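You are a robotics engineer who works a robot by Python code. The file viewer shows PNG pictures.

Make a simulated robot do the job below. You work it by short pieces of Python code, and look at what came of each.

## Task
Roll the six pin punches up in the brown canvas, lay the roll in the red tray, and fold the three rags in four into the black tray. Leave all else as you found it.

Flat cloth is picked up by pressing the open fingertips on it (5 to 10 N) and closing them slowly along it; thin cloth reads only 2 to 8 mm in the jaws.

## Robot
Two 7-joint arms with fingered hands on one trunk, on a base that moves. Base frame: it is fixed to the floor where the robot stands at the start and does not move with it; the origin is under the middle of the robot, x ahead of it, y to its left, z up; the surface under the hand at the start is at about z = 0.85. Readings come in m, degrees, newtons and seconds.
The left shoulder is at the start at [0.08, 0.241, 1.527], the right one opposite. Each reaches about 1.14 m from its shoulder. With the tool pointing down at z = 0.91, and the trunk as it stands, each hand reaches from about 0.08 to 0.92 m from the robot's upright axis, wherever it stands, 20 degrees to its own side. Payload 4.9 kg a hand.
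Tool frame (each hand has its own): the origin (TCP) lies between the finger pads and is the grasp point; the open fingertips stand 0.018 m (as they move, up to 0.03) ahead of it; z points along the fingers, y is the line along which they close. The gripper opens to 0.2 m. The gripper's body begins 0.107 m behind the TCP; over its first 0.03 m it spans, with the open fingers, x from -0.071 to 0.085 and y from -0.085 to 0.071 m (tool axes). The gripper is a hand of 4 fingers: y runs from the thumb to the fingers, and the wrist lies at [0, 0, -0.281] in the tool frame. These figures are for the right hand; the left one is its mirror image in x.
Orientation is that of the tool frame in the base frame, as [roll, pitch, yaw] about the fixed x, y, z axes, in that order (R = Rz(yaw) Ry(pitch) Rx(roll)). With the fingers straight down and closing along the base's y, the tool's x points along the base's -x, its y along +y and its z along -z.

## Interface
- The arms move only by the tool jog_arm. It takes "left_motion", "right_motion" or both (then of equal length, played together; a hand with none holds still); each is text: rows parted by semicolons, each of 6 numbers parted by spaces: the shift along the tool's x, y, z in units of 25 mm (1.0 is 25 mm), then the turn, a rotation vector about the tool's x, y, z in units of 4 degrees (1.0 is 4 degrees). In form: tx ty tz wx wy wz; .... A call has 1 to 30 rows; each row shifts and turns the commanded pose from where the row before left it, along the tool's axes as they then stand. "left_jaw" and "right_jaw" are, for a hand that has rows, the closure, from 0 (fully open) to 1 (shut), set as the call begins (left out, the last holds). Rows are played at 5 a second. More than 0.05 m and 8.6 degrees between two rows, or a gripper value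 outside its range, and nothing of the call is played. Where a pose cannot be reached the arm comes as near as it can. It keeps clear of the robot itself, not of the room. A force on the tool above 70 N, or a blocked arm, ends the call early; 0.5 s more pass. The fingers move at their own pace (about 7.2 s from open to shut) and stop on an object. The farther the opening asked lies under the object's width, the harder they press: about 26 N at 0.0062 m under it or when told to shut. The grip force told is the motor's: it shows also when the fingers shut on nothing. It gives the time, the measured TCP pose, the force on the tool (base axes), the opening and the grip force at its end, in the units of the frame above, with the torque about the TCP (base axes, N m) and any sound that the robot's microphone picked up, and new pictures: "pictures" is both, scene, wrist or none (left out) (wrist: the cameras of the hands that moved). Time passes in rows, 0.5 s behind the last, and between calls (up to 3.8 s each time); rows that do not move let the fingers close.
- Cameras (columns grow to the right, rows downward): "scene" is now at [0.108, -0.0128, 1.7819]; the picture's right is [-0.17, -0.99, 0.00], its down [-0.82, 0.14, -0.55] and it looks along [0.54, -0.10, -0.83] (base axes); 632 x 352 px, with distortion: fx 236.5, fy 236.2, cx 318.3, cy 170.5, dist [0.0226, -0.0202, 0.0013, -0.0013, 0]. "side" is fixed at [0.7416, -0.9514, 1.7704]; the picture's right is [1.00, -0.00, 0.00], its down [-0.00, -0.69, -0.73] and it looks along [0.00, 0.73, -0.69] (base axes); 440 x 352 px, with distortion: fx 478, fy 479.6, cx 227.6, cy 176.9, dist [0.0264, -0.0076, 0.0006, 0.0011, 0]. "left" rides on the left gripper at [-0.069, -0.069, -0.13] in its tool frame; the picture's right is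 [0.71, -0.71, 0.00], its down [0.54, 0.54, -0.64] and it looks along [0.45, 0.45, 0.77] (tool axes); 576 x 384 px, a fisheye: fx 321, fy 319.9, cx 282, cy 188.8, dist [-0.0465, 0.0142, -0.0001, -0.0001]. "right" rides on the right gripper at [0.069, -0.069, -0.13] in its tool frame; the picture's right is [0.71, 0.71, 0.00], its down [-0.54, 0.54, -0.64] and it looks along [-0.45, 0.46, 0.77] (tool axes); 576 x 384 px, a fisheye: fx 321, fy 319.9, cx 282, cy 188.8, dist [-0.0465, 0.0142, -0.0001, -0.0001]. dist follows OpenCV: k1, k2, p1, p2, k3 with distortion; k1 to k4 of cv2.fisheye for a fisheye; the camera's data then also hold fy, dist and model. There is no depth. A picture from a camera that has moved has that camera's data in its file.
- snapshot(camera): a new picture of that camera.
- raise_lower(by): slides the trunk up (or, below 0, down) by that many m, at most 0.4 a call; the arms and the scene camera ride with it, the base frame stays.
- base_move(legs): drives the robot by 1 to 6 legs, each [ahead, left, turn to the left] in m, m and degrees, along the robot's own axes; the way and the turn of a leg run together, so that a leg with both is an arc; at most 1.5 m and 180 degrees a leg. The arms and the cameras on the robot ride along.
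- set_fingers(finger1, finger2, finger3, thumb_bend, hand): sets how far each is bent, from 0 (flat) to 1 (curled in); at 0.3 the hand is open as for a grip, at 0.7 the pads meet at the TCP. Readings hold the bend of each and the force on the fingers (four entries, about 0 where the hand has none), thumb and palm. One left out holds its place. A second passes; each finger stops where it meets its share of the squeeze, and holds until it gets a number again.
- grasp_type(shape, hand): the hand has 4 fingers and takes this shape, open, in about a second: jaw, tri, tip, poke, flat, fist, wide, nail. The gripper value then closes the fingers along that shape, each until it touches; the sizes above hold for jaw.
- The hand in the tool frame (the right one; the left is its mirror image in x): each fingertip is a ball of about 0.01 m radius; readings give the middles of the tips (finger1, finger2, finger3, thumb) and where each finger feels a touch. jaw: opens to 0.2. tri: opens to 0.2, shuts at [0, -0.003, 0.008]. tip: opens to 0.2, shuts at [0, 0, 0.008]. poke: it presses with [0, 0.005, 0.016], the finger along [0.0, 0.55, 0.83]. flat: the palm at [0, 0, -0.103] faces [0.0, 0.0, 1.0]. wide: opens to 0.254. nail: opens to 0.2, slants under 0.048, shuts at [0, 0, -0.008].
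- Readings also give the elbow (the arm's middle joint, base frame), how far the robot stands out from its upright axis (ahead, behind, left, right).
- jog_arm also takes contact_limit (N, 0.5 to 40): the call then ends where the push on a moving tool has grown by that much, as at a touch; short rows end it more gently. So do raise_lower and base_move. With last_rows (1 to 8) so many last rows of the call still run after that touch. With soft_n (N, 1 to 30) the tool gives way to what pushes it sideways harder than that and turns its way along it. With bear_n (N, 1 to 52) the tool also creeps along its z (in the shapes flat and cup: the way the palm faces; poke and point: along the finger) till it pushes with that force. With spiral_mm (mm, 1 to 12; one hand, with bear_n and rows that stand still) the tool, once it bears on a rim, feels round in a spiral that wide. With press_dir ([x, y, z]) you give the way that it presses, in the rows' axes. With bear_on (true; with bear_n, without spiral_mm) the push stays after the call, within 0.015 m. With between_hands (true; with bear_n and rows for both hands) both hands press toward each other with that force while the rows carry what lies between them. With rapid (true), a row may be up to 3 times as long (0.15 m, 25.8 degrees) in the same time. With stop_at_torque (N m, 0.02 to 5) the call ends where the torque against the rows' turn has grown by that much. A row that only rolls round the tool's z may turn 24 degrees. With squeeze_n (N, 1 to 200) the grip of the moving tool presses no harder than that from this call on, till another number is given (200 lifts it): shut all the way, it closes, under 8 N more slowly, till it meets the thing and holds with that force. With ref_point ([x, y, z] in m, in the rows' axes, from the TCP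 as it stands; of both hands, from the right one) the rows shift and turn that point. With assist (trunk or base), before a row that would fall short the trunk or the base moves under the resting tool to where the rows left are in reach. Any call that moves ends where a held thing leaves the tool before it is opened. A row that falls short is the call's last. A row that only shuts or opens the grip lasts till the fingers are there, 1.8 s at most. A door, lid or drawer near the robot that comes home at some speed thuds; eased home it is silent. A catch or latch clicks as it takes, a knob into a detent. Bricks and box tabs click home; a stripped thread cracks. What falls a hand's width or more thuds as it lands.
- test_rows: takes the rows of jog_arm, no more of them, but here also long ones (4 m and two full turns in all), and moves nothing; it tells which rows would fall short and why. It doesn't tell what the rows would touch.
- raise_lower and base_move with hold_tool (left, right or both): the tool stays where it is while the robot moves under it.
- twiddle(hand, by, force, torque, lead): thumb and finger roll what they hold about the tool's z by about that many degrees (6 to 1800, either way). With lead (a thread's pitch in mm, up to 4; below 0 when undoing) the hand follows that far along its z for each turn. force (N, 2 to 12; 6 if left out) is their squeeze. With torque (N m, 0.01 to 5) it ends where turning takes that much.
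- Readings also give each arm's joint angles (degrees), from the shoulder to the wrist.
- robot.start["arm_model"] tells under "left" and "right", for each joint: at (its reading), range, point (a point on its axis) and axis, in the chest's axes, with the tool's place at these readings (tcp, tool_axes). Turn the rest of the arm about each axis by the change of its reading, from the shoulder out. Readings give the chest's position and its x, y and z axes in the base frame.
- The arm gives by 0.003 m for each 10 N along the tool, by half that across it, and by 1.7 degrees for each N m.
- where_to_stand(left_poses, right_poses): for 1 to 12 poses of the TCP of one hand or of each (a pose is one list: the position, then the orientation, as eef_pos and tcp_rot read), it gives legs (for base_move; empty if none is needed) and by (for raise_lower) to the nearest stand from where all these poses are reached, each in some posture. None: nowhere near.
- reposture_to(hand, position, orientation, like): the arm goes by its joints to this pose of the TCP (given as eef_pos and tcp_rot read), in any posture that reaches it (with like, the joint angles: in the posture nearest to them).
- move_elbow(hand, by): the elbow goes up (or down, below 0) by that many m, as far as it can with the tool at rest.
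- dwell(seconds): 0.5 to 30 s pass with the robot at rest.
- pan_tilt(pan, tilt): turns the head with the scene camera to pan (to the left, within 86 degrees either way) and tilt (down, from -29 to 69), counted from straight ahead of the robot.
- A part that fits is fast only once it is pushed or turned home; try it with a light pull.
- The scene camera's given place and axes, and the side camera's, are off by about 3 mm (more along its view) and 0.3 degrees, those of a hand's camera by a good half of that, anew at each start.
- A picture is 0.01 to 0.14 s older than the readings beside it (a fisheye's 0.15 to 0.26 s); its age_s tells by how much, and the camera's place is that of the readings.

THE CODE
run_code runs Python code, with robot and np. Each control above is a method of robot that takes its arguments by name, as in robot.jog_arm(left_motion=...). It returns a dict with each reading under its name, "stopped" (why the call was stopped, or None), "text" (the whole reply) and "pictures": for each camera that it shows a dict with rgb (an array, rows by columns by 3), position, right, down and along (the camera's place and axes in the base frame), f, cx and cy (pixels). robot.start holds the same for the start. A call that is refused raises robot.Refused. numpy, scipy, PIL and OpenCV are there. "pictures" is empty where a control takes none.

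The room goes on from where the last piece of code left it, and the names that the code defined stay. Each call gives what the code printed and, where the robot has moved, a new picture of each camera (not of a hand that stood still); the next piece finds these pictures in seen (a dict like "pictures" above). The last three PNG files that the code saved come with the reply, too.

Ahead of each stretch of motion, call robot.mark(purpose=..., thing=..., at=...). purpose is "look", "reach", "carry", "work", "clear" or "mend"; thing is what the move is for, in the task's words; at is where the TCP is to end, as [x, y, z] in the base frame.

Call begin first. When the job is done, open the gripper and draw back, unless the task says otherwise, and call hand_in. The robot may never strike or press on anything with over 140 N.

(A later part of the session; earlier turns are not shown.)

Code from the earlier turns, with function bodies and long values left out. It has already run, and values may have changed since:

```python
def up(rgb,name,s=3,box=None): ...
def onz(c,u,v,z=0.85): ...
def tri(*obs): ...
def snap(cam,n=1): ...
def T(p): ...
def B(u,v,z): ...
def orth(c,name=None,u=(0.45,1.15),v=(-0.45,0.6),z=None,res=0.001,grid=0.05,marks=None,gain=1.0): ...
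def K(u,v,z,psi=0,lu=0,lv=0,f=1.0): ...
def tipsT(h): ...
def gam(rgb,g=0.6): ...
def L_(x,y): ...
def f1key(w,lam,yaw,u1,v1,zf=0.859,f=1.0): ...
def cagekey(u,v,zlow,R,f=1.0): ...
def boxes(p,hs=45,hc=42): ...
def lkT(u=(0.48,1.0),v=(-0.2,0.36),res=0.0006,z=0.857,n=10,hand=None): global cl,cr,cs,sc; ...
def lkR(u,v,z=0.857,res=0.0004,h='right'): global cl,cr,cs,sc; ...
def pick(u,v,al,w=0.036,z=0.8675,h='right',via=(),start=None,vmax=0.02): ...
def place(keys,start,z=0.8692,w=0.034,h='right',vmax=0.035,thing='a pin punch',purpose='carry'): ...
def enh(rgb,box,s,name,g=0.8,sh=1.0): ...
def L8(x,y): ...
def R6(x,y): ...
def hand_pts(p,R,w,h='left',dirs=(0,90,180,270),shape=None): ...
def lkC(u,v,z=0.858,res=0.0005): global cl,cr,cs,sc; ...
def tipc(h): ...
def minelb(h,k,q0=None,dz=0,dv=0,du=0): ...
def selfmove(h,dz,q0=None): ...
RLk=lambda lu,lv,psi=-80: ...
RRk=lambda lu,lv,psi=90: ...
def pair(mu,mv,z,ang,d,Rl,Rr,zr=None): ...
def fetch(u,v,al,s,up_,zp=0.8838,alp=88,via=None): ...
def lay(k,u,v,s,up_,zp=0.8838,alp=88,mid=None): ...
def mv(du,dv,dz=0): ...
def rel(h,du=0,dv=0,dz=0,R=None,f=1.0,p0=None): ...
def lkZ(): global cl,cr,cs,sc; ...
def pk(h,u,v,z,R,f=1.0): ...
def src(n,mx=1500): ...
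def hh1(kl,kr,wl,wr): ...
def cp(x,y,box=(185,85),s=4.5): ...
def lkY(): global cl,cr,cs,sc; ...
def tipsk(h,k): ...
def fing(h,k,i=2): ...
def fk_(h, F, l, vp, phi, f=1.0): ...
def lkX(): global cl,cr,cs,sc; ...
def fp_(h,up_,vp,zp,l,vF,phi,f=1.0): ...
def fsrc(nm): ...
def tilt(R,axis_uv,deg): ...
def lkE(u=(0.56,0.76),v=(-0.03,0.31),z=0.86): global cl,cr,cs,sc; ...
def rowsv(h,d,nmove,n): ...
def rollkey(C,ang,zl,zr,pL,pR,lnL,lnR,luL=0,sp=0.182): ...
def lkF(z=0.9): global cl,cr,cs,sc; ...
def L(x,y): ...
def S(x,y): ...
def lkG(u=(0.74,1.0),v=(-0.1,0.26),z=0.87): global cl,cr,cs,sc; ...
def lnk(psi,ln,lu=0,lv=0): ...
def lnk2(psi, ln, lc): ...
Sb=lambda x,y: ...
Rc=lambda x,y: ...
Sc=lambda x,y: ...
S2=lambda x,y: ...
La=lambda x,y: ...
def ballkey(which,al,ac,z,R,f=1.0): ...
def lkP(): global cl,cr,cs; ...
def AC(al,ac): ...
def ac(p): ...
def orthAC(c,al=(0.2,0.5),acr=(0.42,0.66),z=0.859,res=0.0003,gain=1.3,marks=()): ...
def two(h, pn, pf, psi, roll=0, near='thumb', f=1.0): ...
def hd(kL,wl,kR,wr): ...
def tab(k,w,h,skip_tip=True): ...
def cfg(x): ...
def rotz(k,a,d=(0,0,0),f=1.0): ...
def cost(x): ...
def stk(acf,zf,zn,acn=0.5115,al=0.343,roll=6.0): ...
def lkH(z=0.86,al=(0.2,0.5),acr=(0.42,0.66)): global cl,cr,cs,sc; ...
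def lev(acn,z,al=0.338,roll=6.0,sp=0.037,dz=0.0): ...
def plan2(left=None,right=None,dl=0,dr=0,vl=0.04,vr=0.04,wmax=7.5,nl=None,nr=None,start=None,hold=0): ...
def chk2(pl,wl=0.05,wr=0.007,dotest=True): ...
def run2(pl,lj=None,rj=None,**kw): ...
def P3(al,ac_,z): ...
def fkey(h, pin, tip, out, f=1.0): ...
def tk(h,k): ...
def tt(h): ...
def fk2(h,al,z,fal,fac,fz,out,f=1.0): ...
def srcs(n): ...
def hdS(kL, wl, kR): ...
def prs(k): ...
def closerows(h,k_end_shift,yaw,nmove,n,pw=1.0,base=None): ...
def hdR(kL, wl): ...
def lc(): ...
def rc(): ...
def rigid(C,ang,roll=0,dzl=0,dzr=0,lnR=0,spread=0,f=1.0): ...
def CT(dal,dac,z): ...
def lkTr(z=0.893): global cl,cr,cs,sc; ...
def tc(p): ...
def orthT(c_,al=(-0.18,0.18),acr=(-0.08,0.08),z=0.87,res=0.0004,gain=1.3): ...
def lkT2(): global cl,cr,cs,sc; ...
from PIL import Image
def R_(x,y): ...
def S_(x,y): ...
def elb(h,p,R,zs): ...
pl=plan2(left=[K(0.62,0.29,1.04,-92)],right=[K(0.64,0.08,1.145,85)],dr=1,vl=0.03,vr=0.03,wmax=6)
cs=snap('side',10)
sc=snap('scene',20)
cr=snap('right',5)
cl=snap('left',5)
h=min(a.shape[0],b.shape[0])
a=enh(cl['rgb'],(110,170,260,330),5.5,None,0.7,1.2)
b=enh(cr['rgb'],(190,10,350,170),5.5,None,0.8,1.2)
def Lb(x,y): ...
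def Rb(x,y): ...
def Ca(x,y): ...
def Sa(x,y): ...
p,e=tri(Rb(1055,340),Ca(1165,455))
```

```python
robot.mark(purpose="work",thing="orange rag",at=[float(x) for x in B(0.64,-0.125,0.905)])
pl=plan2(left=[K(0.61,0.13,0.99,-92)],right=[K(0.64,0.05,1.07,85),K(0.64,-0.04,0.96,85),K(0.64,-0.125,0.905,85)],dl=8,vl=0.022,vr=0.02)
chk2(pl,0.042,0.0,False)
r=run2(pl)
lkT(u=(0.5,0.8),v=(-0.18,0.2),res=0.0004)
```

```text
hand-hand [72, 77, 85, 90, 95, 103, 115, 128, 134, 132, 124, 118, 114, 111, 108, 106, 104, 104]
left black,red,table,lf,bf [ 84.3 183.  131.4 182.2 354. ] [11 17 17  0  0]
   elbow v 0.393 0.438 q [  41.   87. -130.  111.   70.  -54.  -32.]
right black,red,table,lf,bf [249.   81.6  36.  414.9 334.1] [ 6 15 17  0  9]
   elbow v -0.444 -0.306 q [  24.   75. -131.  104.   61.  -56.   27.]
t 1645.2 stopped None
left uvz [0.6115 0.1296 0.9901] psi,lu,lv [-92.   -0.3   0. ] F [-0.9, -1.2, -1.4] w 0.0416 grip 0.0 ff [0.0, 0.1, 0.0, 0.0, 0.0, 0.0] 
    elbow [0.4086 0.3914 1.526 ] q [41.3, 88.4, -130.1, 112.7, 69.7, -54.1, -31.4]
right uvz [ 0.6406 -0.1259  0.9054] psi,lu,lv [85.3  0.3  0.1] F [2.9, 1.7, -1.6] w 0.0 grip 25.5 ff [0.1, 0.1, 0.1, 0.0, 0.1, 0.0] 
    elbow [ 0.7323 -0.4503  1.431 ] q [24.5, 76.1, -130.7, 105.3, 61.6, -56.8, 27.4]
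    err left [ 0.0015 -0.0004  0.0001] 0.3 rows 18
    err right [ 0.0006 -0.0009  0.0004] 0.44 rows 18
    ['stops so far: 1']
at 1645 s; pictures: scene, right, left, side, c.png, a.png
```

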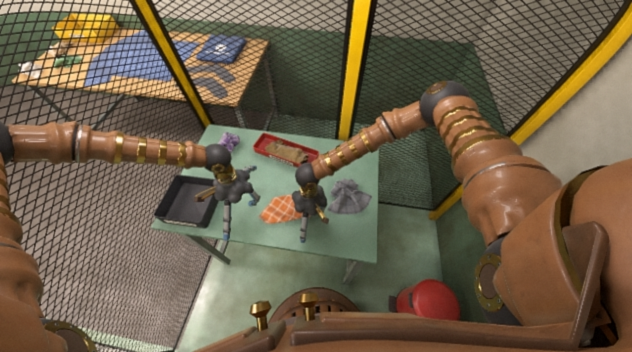

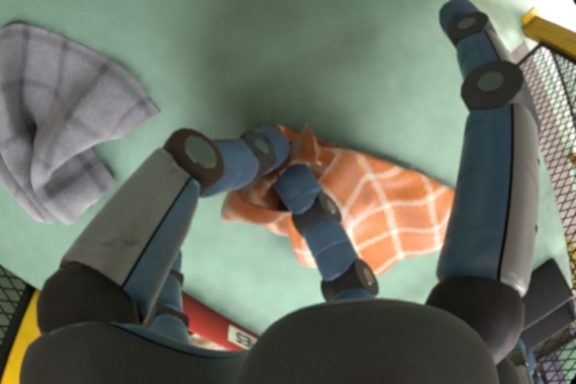

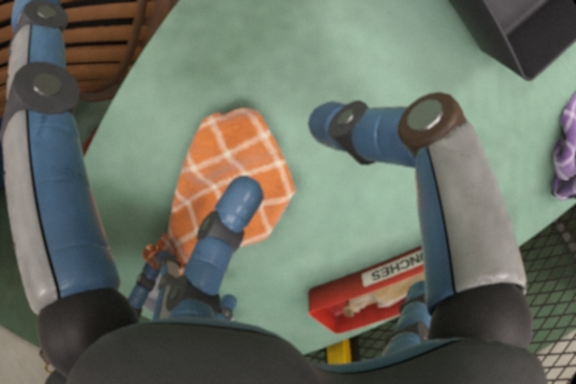

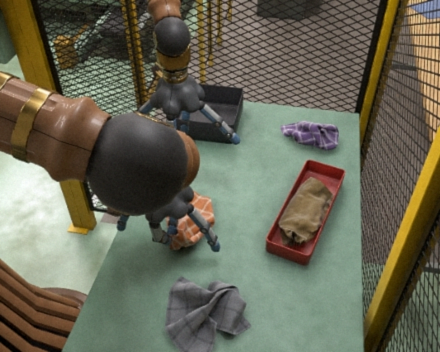

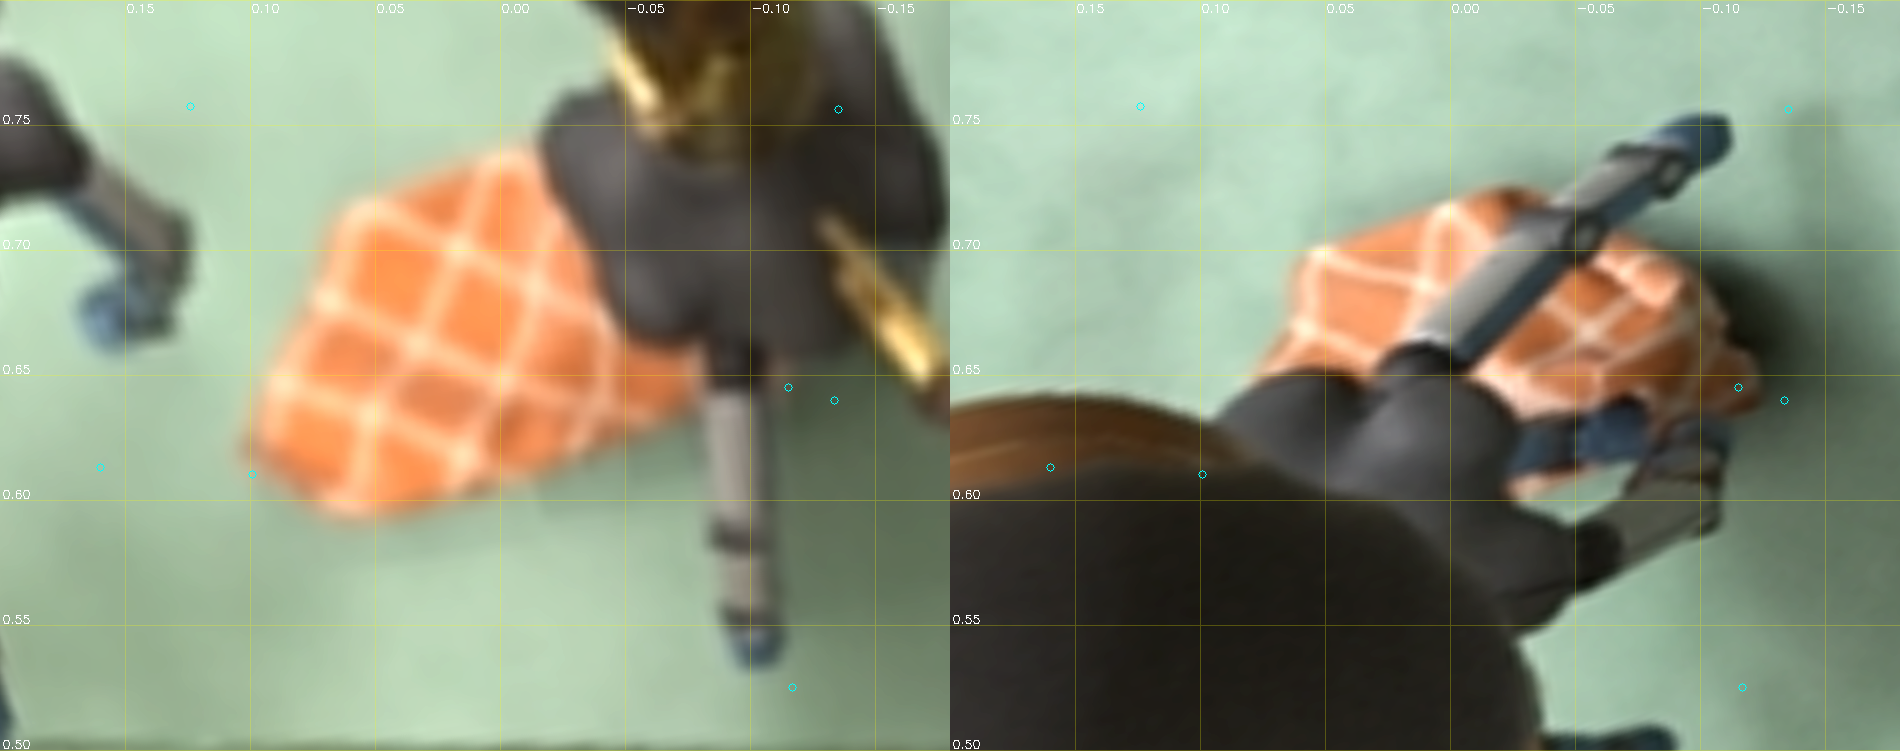

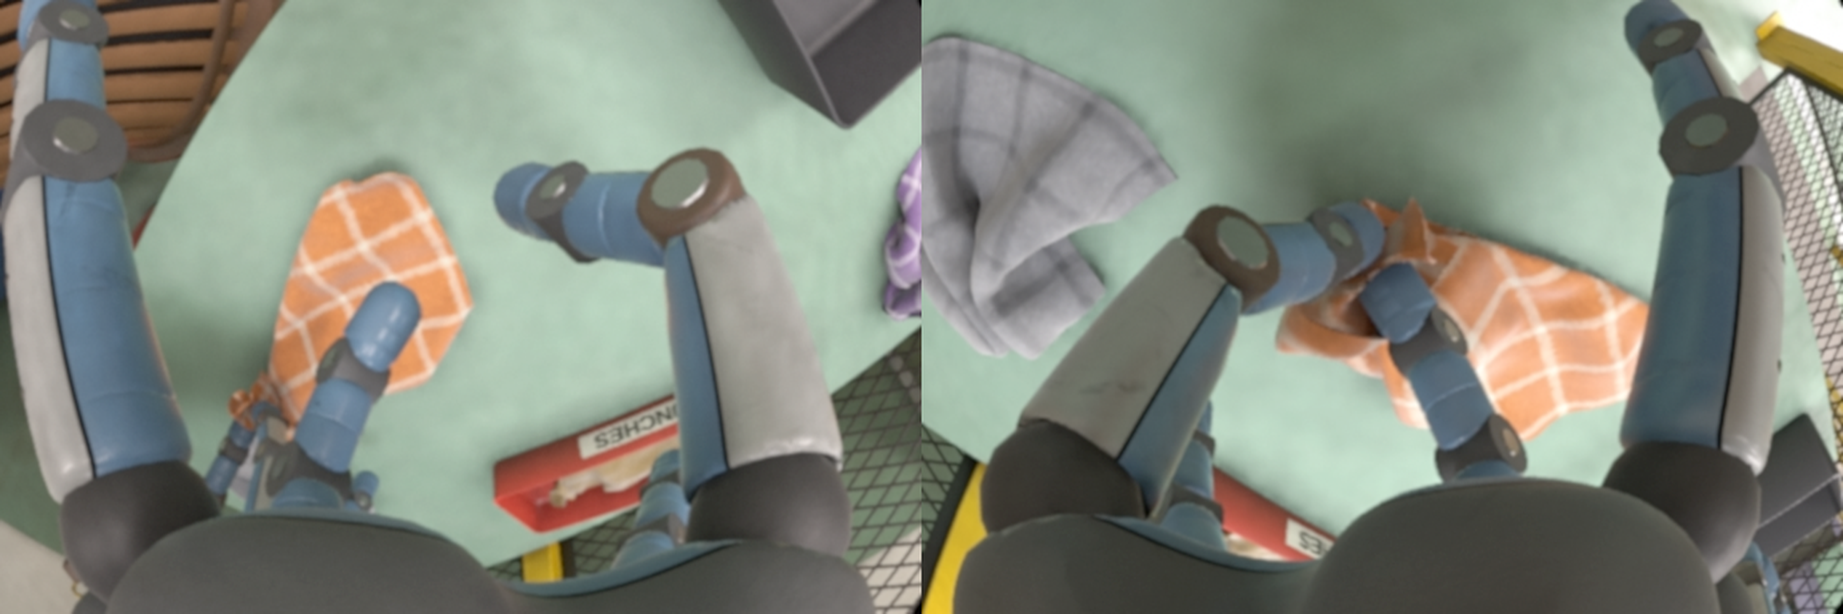

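```python
cl=snap('left',10);cr=snap('right',8)
Image.fromarray(np.hstack([orth(c,None,u=(0.56,0.78),v=(-0.14,0.13),z=0.858,res=0.00028,gain=1.05,grid=0.02) for c in (cl,cr)])).save('c.png')
enh(cl['rgb'],(130,90,320,300),5.5,'a.png',0.9,1.2)
```

```text
at 1645 s; pictures: c.png, a.png
```

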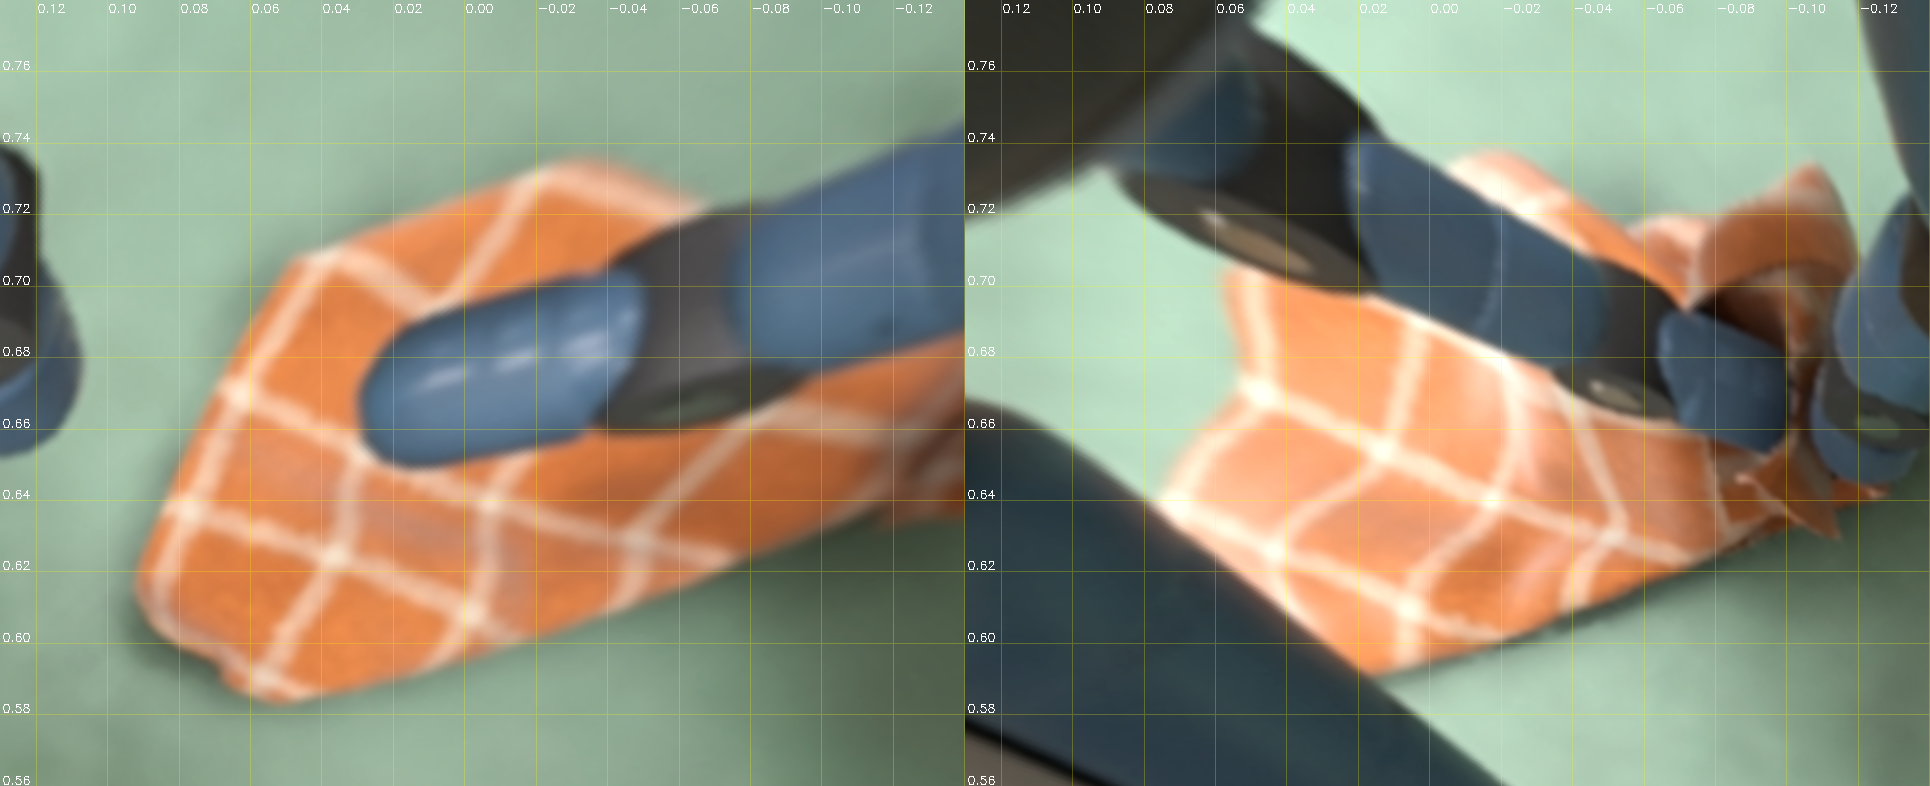

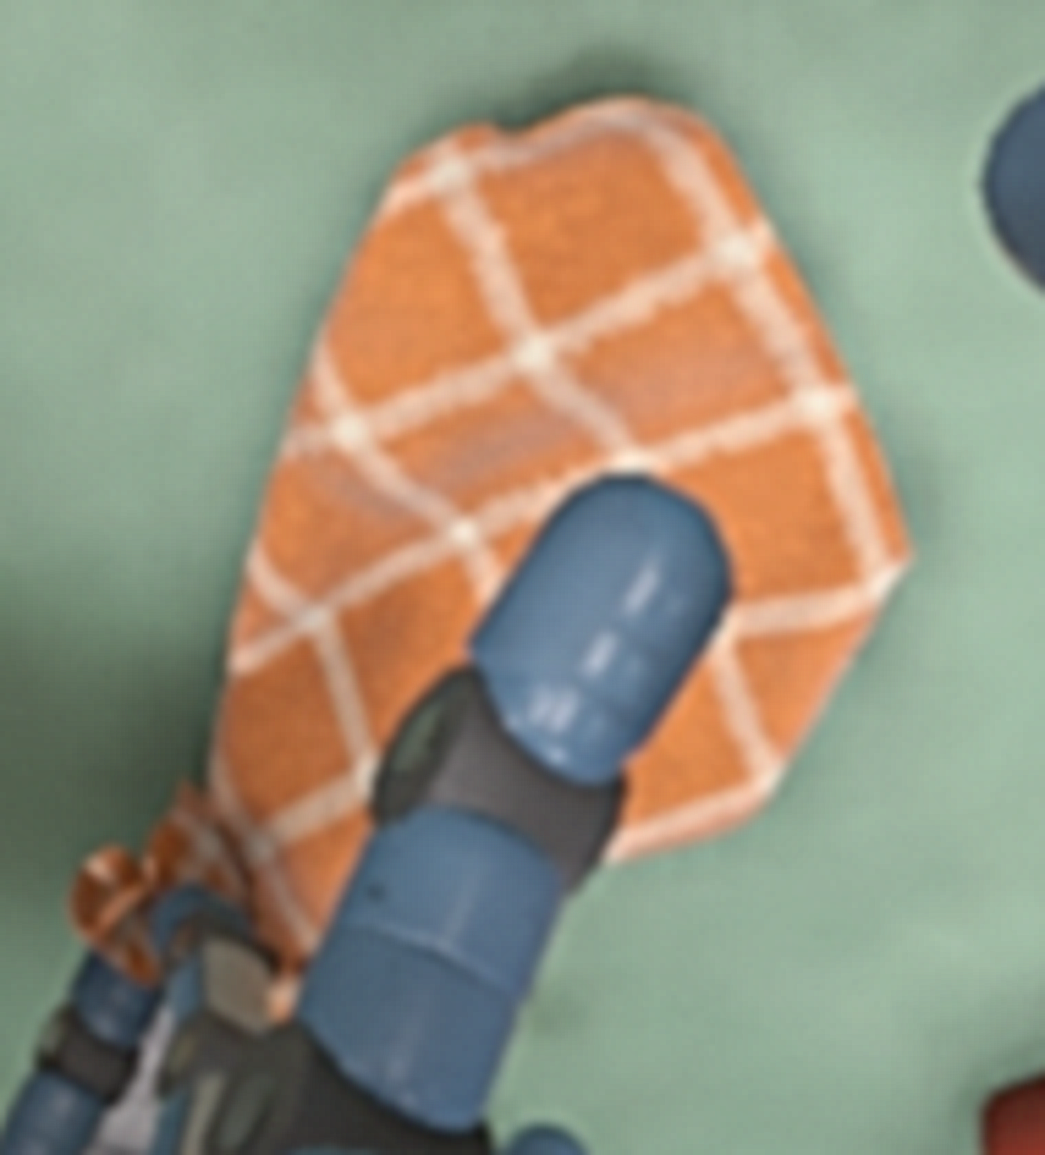

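```python
robot.mark(purpose="work",thing="orange rag",at=[float(x) for x in B(0.635,-0.10,1.02)])
pl=plan2(right=[K(0.635,-0.10,1.02,90)],vr=0.022)
chk2(pl,0.042,0.0,False)
r=run2(pl)
cs=snap('side',8);sc=snap('scene',16);cr=snap('right',5);cl=snap('left',5)
a=enh(cl['rgb'],(100,90,320,330),3.8,None,0.8,1.2); b=enh(sc['rgb'],(250,170,340,240),13,None,0.8,1.5)
h=min(a.shape[0],b.shape[0]); Image.fromarray(np.hstack([a[:h],b[:h,:1150]])).save('a.png')
up(gam(cr['rgb'],0.85),'b.png',2.5)
```

```text
hand-hand [102, 100, 99, 95, 89, 85, 83, 83]
right black,red,table,lf,bf [341.2  85.9  42.5 591.  333.6] [3 0 0 7 0]
   elbow v -0.448 -0.442 q [  24.   85. -123.  114.   70.  -62.   25.]
t 1647.2 stopped None
right uvz [ 0.6345 -0.0995  1.0199] psi,lu,lv [89.8  0.  -0. ] F [0.0, -0.1, -0.8] w 0.0 grip 26.1 ff [0.0, 0.1, 0.1, 0.0, 0.0, 0.0] 
    elbow [ 0.7493 -0.4432  1.507 ] q [23.7, 85.4, -123.4, 114.8, 69.7, -62.3, 26.0]
    err right [-0.0005  0.0005 -0.0001] 0.2 rows 8
    ['stops so far: 1']
at 1648 s; pictures: scene, right, side, a.png, b.png
```

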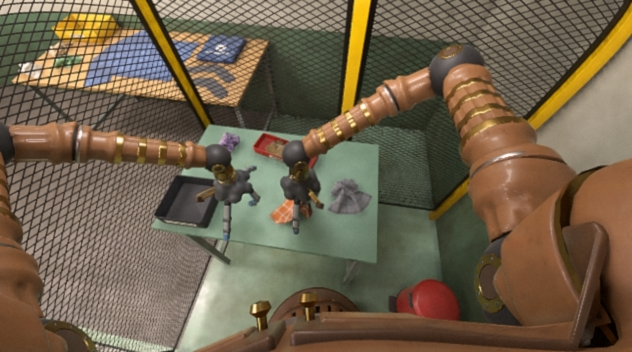

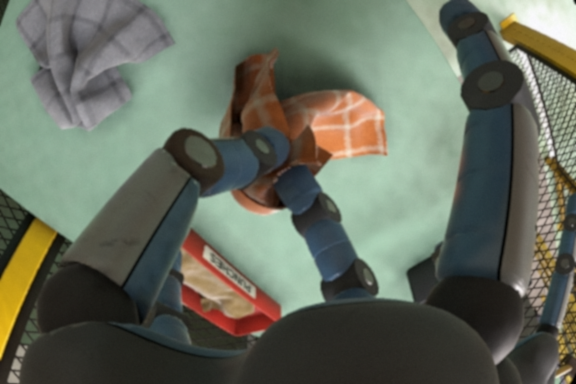

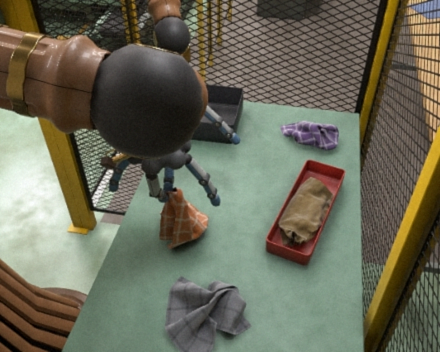

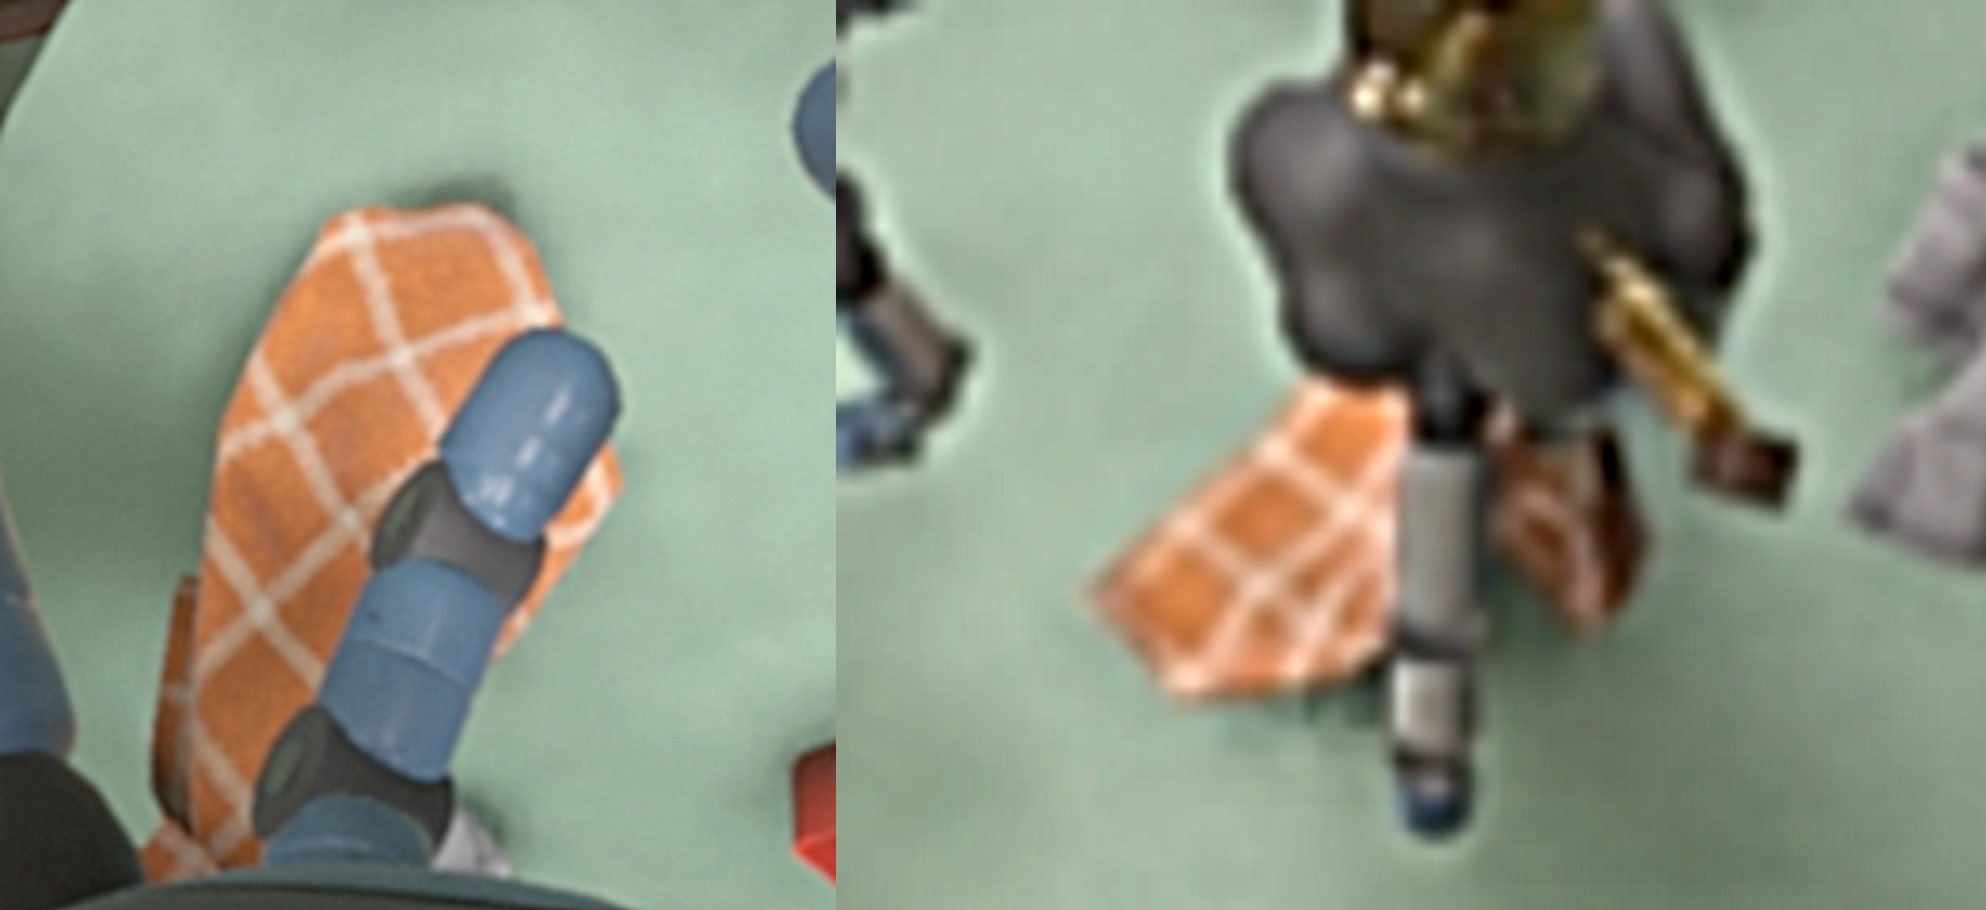

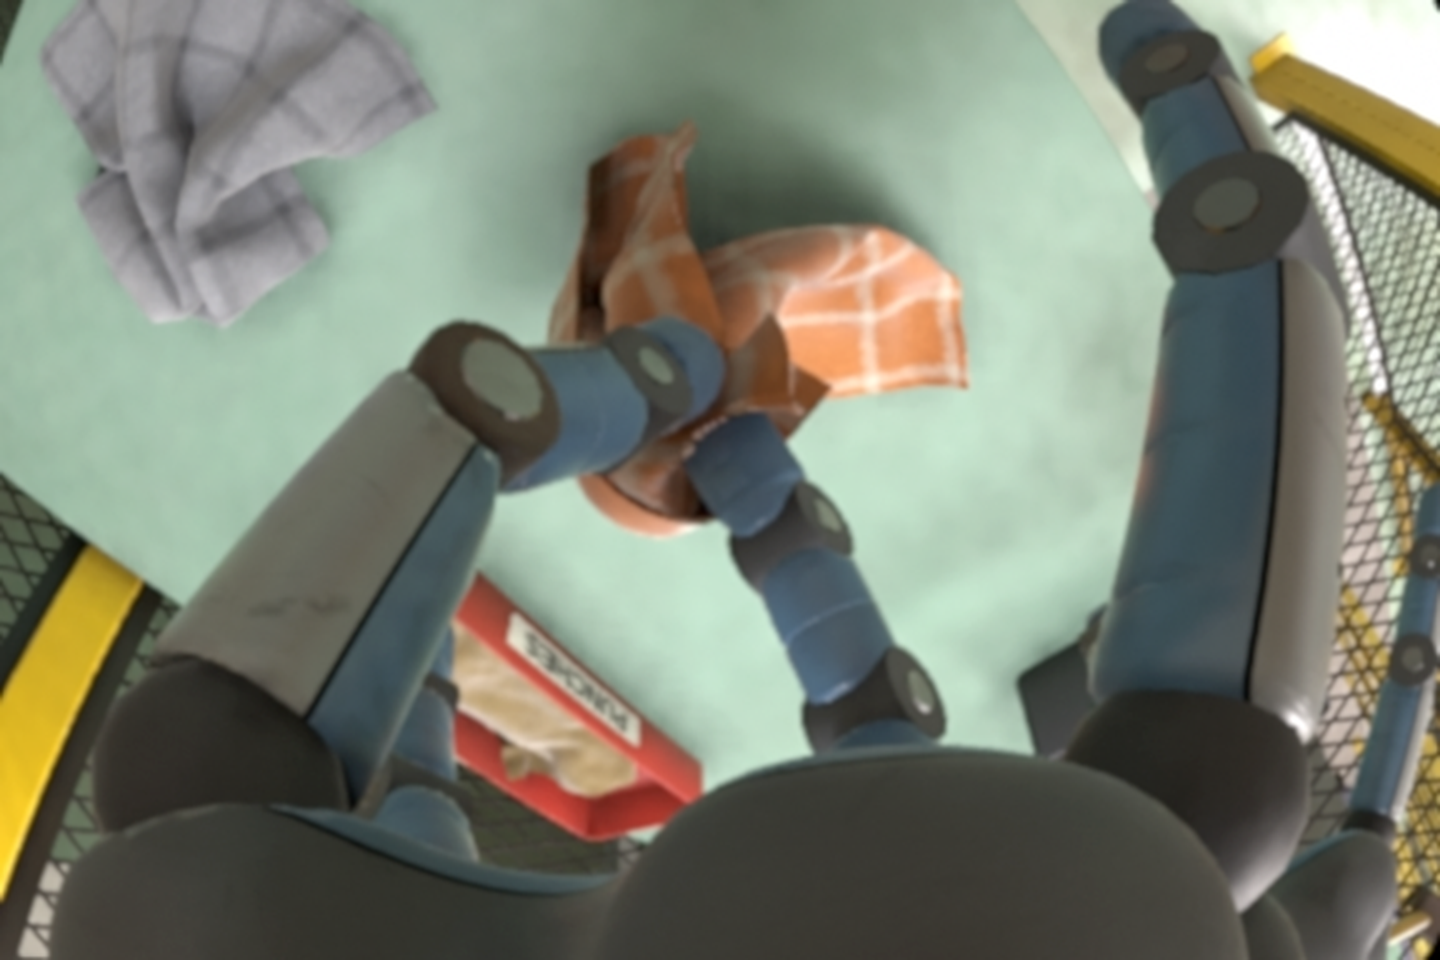

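```python
cs=snap('side',14)
enh(cs['rgb'],(145,175,225,260),11,'a.png',0.75,1.2)
def Rb(x,y): return (cr,x/2.5-0.3,y/2.5-0.3)
def Ca(x,y): return (sc,250+(x-836)/13-0.5,170+y/13-0.5)
def La(x,y): return (cl,100+x/3.8-0.5,90+y/3.8-0.5)
p,e=tri(Rb(692,122),Ca(1590,632),La(182,578));print('B',T(p),e)
p,e=tri(Rb(967,387),Ca(1090,597));print('C',T(p),e)
p,e=tri(Rb(590,165),Ca(1648,545));print('B-hem',T(p),e)
Image.fromarray(np.hstack([orth(c,None,u=(0.54,0.76),v=(-0.2,0.1),z=0.853,res=0.00032,gain=1.3,grid=0.02) for c in (cr,cs)])).save('c.png')
```

```text
B [ 0.6202 -0.1158  0.887 ] [0.0062, 0.0082, 0.0037]
C [0.6241 0.0584 0.8551] [0.0038, 0.0038]
B-hem [ 0.6508 -0.1312  0.9003] [0.0066, 0.0066]
at 1648 s; pictures: a.png, c.png
```

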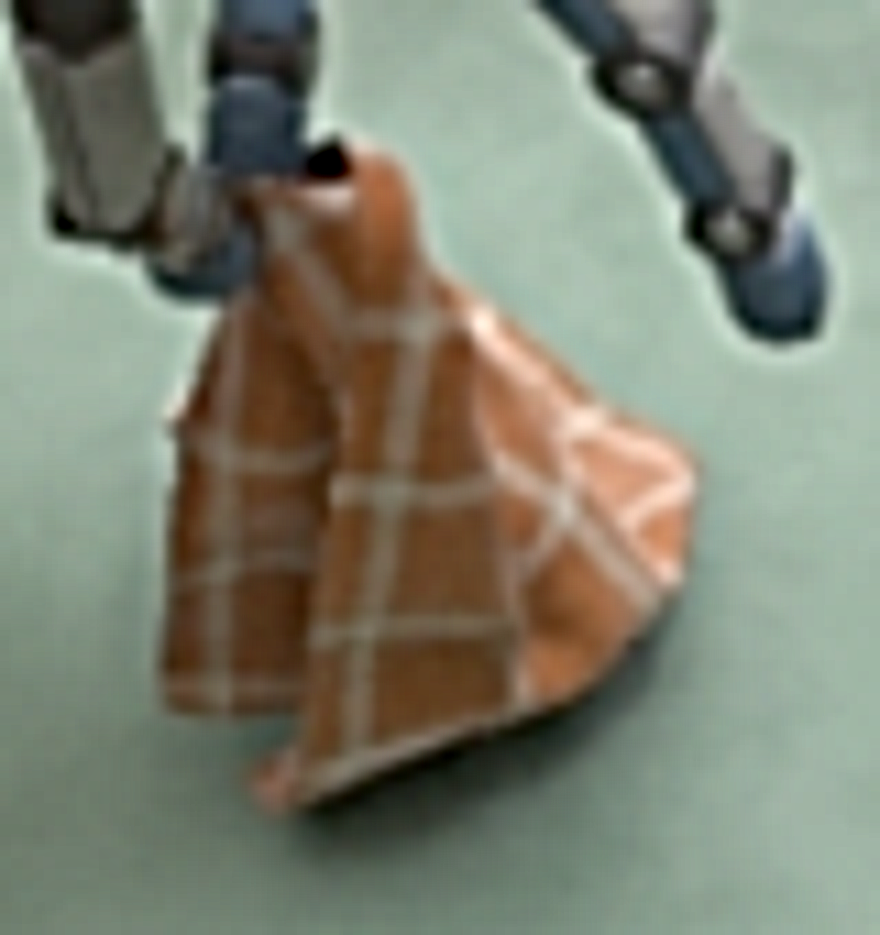

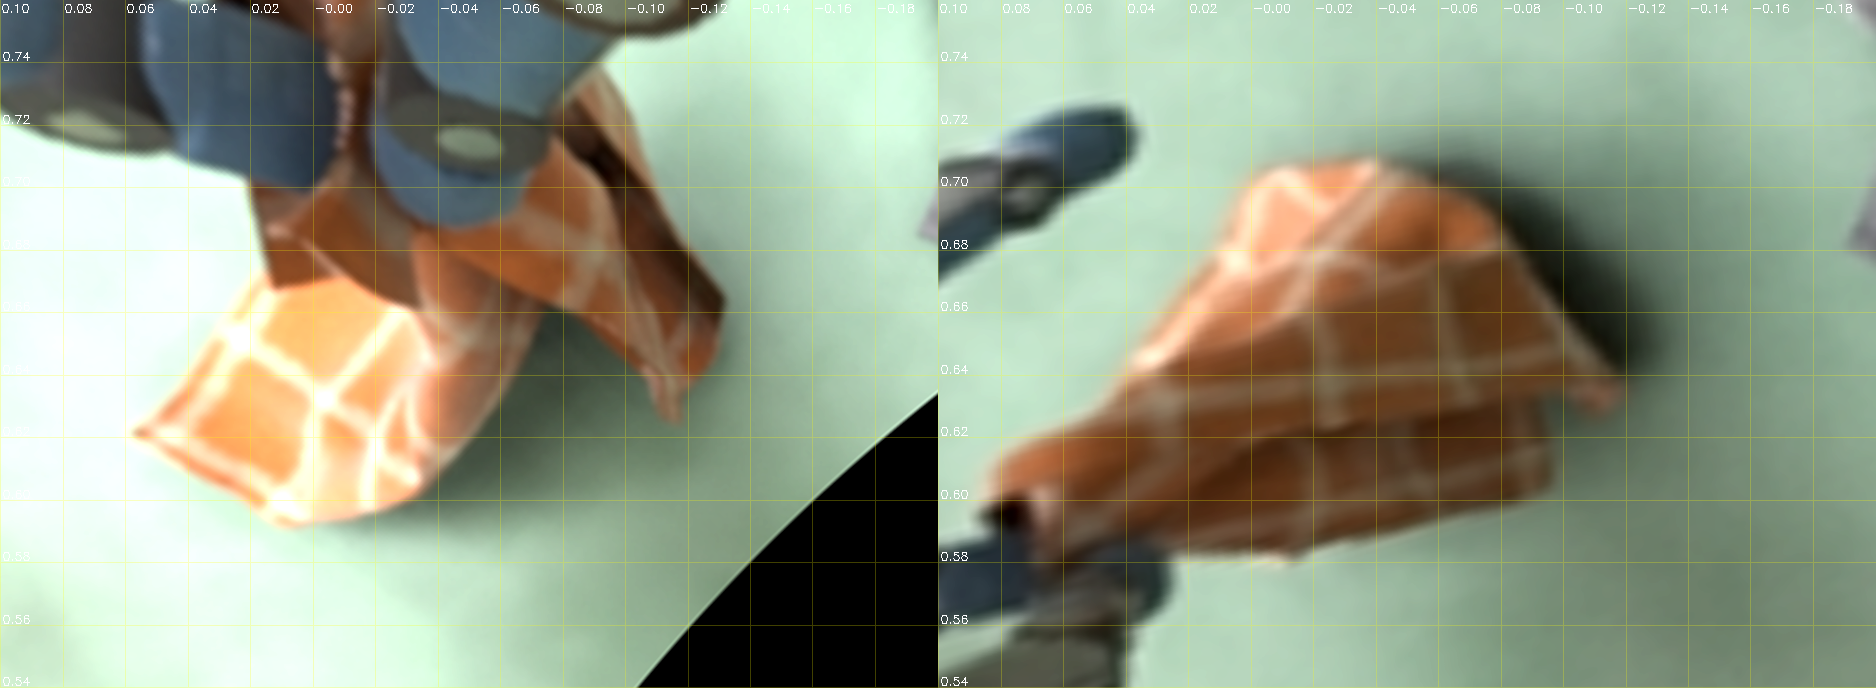

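```python
robot.mark(purpose="work",thing="orange rag",at=[float(x) for x in B(0.75,-0.135,0.905)])
pl=plan2(right=[K(0.655,-0.115,0.995,97),K(0.71,-0.13,0.94,115),K(0.75,-0.135,0.905,128)],vr=0.018)
chk2(pl,0.042,0.0,False)
r=run2(pl)
def look(u=(0.52,0.82),v=(-0.22,0.14),z=0.856,res=0.0004):
    global cs,sc,cr,cl
    cs=snap('side',8);sc=snap('scene',14);cr=snap('right',5);cl=snap('left',5)
    up(np.hstack([gam(cl['rgb'],0.85),gam(cr['rgb'],0.85)]),'a.png',1.7)
    mk=tipsT('left')+tipsT('right')
    Image.fromarray(np.hstack([orth(c,None,u=u,v=v,z=z,res=res,gain=1.1,grid=0.02,marks=mk) for c in (cl,cr)])).save('b.png')
    Image.fromarray(np.hstack([orth(c,None,u=u,v=v,z=z,res=res,gain=1.2,grid=0.02,marks=mk) for c in (sc,cs)])).save('c.png')
look()
```

```text
hand-hand [85, 90, 97, 104, 111, 119, 127, 132, 138, 145, 151, 154]
right black,red,table,lf,bf [347.4  15.9  36.  593.1 254.5] [ 0 11 11  0 11]
   elbow v -0.45 -0.438 q [  23.   81. -133.   92.   76.  -48.  -32.]
t 1650.4 stopped None
right uvz [ 0.7507 -0.1349  0.9047] psi,lu,lv [128.3   0.2   0. ] F [2.3, 1.6, -1.1] w 0.0 grip 25.9 ff [0.0, 0.1, 0.0, 0.0, 0.0, 0.0] 
    elbow [ 0.735  -0.4651  1.442 ] q [26.5, 77.4, -128.1, 93.0, 71.8, -53.8, -33.3]
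    err right [ 0.0007  0.0001 -0.0003] 0.37 rows 12
    ['stops so far: 1']
at 1650 s; pictures: scene, right, side, a.png, b.png, c.png
```

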